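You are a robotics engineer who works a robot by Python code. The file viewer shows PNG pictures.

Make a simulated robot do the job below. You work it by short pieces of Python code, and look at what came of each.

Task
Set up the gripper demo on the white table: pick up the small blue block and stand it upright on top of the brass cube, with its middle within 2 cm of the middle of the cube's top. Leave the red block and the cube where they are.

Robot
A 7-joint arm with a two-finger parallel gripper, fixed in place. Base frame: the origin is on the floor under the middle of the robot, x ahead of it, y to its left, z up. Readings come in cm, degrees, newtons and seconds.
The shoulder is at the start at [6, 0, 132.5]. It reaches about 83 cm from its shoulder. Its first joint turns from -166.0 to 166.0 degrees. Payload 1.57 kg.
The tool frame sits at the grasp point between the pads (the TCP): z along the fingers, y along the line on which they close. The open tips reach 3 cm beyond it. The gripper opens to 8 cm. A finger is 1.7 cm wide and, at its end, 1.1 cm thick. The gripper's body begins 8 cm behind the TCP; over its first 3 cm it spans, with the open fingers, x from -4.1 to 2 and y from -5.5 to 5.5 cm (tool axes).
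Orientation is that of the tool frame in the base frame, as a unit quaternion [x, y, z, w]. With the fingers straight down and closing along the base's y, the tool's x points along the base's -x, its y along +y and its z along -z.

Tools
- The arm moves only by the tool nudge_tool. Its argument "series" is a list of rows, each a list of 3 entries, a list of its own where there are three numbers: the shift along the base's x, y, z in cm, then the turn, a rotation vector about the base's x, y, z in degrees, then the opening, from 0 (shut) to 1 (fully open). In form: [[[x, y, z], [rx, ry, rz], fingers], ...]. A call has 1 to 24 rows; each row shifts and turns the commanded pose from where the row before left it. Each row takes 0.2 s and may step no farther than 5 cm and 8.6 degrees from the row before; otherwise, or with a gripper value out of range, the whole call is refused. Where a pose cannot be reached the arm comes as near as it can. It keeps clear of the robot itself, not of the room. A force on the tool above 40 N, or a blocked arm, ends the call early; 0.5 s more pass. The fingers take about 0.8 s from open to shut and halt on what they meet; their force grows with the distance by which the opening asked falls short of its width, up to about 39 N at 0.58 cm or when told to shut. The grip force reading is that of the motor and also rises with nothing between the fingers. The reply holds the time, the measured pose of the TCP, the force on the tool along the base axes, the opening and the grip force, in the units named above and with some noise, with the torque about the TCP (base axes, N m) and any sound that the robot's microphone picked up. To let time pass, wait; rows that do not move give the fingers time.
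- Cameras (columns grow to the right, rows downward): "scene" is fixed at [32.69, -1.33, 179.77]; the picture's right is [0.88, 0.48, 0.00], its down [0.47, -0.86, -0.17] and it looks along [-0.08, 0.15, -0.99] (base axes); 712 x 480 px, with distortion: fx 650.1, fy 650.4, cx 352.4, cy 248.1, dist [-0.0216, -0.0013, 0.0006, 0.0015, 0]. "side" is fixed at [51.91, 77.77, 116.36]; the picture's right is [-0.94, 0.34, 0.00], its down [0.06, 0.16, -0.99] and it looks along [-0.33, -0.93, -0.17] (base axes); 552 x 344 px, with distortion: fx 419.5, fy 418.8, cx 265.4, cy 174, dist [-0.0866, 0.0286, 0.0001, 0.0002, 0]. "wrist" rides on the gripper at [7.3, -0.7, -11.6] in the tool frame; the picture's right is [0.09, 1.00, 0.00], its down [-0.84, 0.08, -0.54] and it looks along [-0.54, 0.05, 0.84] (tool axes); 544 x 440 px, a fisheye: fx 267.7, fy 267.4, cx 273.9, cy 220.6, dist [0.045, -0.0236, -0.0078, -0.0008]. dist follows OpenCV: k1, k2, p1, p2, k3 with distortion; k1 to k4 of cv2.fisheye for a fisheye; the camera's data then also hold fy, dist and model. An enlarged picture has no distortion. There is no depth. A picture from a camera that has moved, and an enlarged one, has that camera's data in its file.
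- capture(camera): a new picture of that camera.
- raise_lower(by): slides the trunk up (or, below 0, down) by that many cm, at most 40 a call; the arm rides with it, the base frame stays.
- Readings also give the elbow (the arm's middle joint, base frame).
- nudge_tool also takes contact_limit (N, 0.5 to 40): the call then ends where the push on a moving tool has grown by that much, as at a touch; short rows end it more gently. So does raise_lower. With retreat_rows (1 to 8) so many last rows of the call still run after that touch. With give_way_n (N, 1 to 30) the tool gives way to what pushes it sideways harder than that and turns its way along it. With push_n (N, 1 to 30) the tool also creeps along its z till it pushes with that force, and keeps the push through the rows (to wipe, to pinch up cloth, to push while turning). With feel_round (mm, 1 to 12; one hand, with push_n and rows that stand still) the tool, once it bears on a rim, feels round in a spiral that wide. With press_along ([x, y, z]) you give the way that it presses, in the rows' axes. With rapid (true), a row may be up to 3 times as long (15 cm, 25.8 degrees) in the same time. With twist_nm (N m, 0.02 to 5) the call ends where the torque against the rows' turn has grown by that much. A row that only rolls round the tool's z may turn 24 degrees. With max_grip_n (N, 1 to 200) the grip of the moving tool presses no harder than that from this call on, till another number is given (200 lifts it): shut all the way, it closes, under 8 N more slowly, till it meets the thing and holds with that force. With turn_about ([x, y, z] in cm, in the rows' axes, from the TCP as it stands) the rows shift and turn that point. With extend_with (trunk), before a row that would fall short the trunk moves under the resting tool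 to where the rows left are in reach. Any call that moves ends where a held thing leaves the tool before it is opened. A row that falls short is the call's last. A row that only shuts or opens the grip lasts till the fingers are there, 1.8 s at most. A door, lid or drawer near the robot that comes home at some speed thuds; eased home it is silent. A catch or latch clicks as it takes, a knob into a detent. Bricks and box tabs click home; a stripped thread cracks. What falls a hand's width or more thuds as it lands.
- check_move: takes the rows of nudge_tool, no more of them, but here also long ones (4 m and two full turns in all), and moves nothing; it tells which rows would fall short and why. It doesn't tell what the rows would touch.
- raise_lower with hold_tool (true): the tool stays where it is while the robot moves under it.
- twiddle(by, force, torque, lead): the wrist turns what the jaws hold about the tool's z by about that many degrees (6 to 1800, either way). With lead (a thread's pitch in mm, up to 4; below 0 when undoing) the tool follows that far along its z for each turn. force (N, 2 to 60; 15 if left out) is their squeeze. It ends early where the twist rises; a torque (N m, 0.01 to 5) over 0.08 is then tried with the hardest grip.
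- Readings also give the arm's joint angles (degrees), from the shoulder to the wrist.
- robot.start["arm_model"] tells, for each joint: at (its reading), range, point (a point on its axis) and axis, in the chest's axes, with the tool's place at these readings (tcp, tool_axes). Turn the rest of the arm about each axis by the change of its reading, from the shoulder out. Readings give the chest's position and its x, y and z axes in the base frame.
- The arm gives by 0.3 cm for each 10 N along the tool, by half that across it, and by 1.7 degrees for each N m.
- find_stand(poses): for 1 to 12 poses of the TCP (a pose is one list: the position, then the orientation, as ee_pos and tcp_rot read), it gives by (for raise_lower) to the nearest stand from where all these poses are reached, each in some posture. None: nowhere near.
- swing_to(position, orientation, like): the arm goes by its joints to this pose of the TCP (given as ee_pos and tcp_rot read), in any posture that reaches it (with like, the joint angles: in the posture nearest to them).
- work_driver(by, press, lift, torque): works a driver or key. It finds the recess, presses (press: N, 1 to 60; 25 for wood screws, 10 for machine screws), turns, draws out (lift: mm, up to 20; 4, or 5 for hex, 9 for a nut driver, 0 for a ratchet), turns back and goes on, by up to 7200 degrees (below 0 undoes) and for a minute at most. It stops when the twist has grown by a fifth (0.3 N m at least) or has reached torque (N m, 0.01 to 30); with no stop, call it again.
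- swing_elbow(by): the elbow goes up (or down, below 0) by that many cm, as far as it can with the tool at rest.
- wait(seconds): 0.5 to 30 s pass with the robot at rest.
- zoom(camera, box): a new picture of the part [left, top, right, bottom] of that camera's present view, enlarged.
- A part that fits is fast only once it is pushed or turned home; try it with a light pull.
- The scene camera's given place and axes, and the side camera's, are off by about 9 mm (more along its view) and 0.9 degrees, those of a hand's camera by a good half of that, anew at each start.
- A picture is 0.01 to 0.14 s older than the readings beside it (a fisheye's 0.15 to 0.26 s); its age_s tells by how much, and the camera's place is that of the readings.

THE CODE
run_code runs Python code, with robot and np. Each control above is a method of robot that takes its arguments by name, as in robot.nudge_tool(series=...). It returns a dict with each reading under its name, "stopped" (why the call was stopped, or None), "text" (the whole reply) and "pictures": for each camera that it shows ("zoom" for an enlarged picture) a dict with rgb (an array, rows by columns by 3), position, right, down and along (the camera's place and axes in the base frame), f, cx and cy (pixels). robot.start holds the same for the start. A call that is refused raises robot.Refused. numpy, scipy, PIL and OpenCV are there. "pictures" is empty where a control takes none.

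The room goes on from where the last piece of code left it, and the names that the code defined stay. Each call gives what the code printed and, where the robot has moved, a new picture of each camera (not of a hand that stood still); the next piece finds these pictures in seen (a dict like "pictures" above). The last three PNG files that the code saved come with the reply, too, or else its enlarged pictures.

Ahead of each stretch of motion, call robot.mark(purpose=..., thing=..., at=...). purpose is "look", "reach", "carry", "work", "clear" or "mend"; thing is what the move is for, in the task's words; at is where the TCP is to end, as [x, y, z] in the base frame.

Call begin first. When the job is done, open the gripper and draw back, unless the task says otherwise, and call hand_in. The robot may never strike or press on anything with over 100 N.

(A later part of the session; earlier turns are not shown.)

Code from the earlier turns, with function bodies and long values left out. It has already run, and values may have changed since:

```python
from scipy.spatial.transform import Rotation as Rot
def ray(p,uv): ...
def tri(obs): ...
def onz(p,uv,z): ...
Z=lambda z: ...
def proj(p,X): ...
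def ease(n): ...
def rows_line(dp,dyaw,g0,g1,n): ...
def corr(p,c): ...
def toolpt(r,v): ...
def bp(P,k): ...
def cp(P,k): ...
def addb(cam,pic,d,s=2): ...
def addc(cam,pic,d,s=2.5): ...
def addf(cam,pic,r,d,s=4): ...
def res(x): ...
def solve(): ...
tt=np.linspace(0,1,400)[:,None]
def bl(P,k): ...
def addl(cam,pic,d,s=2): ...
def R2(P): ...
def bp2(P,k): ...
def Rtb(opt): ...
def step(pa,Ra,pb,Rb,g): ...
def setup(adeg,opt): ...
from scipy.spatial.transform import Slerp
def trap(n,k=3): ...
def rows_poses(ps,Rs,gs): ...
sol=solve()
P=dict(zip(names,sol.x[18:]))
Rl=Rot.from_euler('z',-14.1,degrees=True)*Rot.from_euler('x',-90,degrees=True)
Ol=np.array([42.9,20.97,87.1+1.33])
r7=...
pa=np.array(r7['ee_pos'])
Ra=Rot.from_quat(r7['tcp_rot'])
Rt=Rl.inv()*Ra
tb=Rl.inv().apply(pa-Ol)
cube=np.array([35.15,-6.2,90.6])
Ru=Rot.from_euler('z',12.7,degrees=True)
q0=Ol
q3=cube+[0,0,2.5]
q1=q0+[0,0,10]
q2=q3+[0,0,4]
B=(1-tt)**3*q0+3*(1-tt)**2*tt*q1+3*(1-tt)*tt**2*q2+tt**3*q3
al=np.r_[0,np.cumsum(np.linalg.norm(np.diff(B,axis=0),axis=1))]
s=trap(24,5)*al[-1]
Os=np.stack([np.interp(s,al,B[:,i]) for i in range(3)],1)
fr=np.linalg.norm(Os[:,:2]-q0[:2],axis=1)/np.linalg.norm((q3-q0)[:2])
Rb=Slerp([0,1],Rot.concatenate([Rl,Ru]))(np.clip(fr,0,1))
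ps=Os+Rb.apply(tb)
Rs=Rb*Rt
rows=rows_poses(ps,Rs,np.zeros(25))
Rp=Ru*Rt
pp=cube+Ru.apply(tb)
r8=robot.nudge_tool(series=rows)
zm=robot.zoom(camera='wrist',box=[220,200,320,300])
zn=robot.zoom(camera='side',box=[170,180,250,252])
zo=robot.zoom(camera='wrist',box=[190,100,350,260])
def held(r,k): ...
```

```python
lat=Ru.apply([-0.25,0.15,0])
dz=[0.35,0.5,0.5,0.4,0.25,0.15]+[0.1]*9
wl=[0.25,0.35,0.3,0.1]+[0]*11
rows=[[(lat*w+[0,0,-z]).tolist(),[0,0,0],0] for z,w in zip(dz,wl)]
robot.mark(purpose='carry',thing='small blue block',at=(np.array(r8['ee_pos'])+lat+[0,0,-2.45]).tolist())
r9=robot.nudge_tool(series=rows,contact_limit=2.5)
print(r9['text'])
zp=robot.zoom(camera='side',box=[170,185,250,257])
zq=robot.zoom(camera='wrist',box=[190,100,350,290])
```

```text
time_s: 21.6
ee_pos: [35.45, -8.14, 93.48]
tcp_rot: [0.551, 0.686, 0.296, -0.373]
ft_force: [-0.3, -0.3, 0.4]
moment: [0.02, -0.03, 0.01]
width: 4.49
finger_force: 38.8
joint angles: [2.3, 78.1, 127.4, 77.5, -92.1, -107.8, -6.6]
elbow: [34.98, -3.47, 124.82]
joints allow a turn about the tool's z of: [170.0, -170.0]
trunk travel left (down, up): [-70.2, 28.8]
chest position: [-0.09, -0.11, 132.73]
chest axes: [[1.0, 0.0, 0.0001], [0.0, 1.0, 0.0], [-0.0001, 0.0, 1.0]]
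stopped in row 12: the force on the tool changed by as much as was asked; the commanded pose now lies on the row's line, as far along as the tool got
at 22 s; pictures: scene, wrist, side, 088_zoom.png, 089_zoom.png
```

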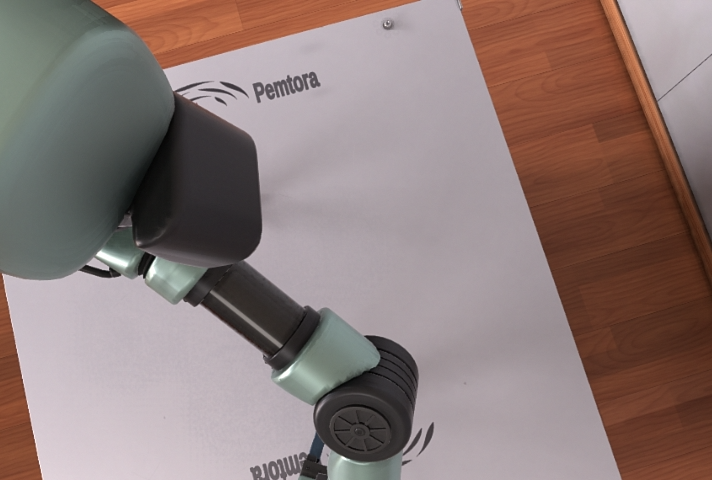

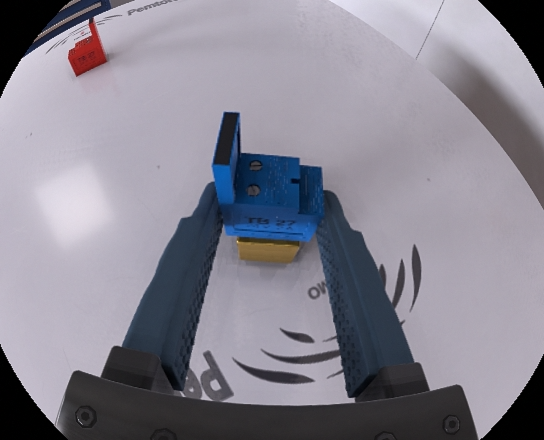

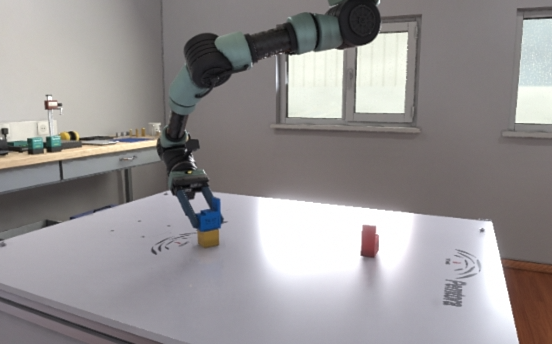

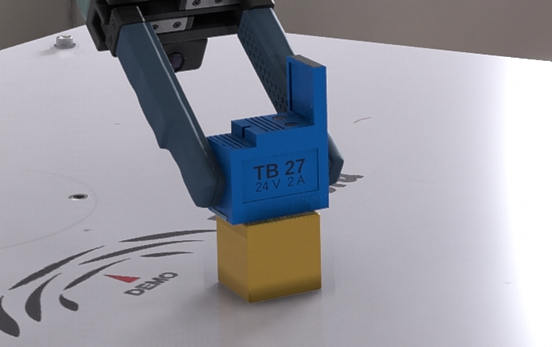

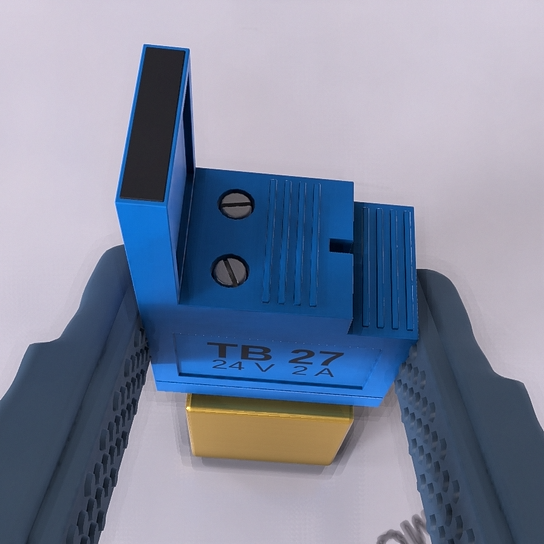

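```python
zt=Rot.from_quat(r9['tcp_rot']).apply([0,0,1])
back=-9*zt+[0,0,5]
rows=[[[0,0,0],[0,0,0],g] for g in (0.62,0.75,0.9,1.0)]+rows_line(back,0,1,1,7)
c=robot.check_move(series=rows); print(c['text'])
if 'every row is in reach' in c['text']:
    robot.mark(purpose='clear',thing='small blue block',at=(np.array(r9['ee_pos'])+back).tolist())
    r10=robot.nudge_tool(series=rows)
    print(r10['text'])
    zr=robot.zoom(camera='side',box=[170,185,250,257])
```

```text
every row is in reach
time_s: 25.0
ee_pos: [37.07, -15.65, 103.17]
tcp_rot: [0.55, 0.686, 0.295, -0.373]
ft_force: [-0.3, -0.2, -0.2]
moment: [-0.02, -0.02, -0.03]
width: 8.0
finger_force: 0.1
joint angles: [12.6, 88.5, 123.5, 72.0, -104.5, -114.5, -4.2]
elbow: [34.97, -9.33, 130.79]
joints allow a turn about the tool's z of: [170.0, -170.0]
trunk travel left (down, up): [-70.2, 28.8]
chest position: [0.07, -0.02, 133.63]
chest axes: [[1.0, 0.0, 0.0001], [0.0, 1.0, 0.0001], [-0.0001, -0.0001, 1.0]]
at 25 s; pictures: scene, wrist, side, 093_zoom.png
```

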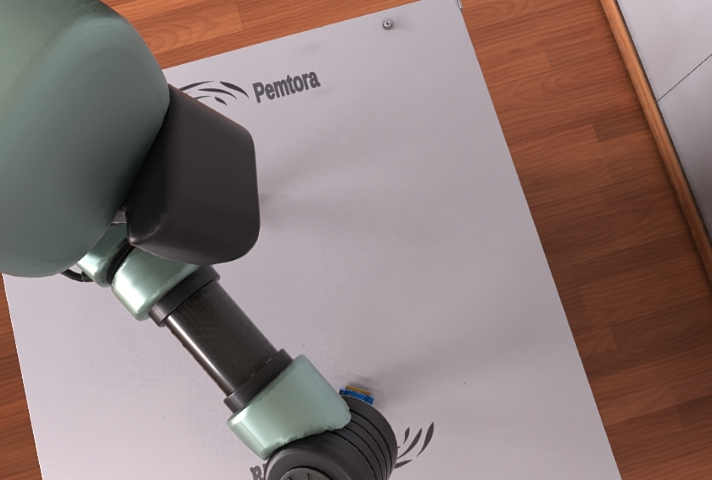

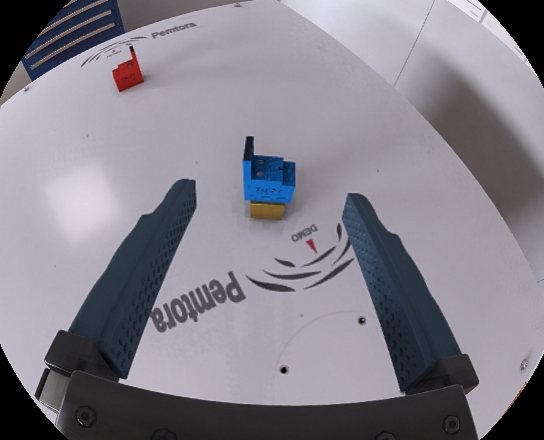

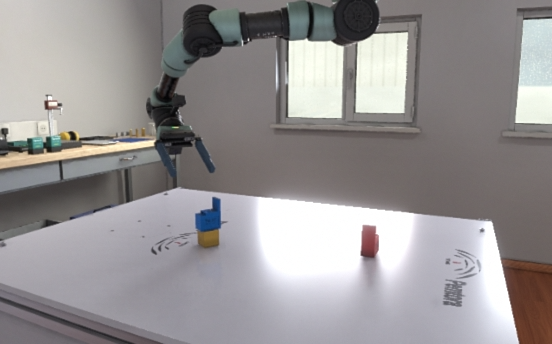

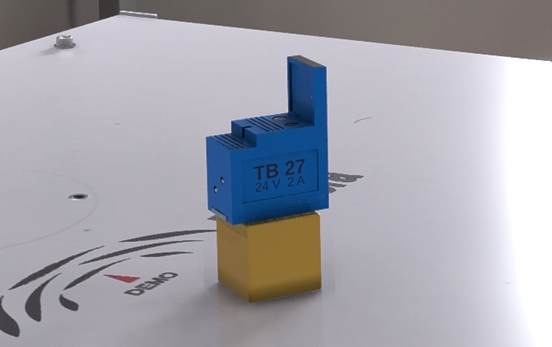

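```python
zs=robot.zoom(camera='wrist',box=[220,128,320,228])
zt_=robot.zoom(camera='side',box=[335,215,405,265])
zu=robot.zoom(camera='scene',box=[314,361,394,441])
```

```text
at 25 s; pictures: 095_zoom.png, 096_zoom.png, 097_zoom.png
```

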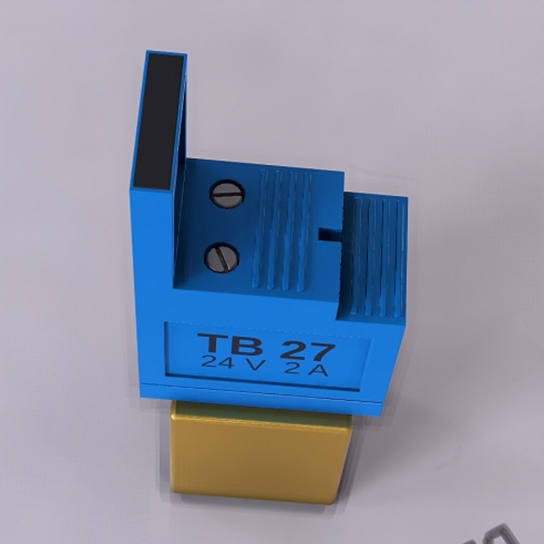

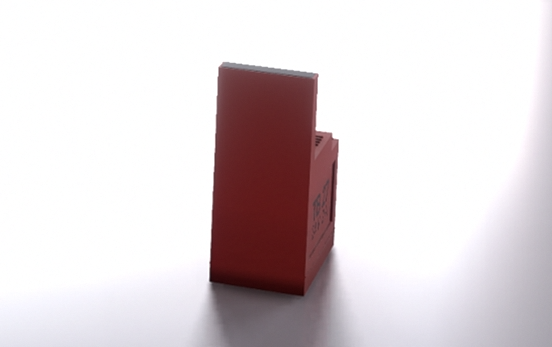

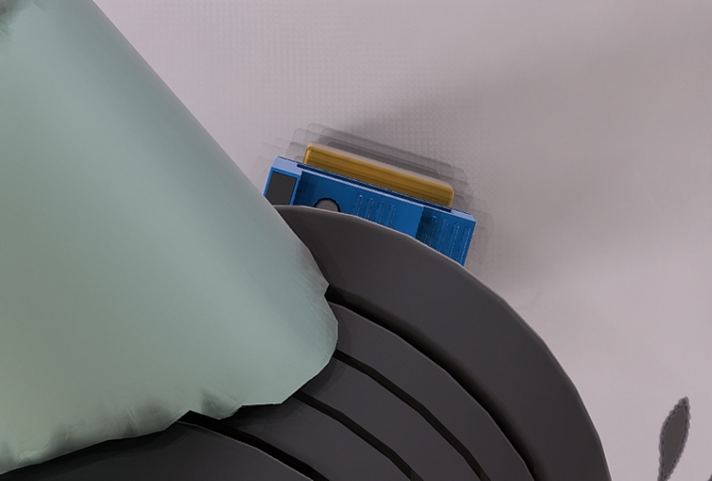

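```python
pic=corr(Z(zs),sol.x[12:18]); zt0=P['tz']+P['cs']
b=[onz(pic,u,zt0) for u in ((139,397),(381,416))]; c_=[onz(pic,u,zt0) for u in ((171,416),(353,430))]
yb=Ru.apply([0,1,0])
bm=np.mean(b,0)+yb*P['w']/2; cm=np.mean(c_,0)+yb*P['cs']/2
print(bm,cm,'offset cm',np.linalg.norm(bm-cm))
```

```text
[34.95 -6.23 90.58] [34.99 -6.15 90.58] offset cm 0.08822681122490944
at 25 s; pictures: none, as the robot has not moved
```

Request:
hand_in()

```text
Handed in.
```

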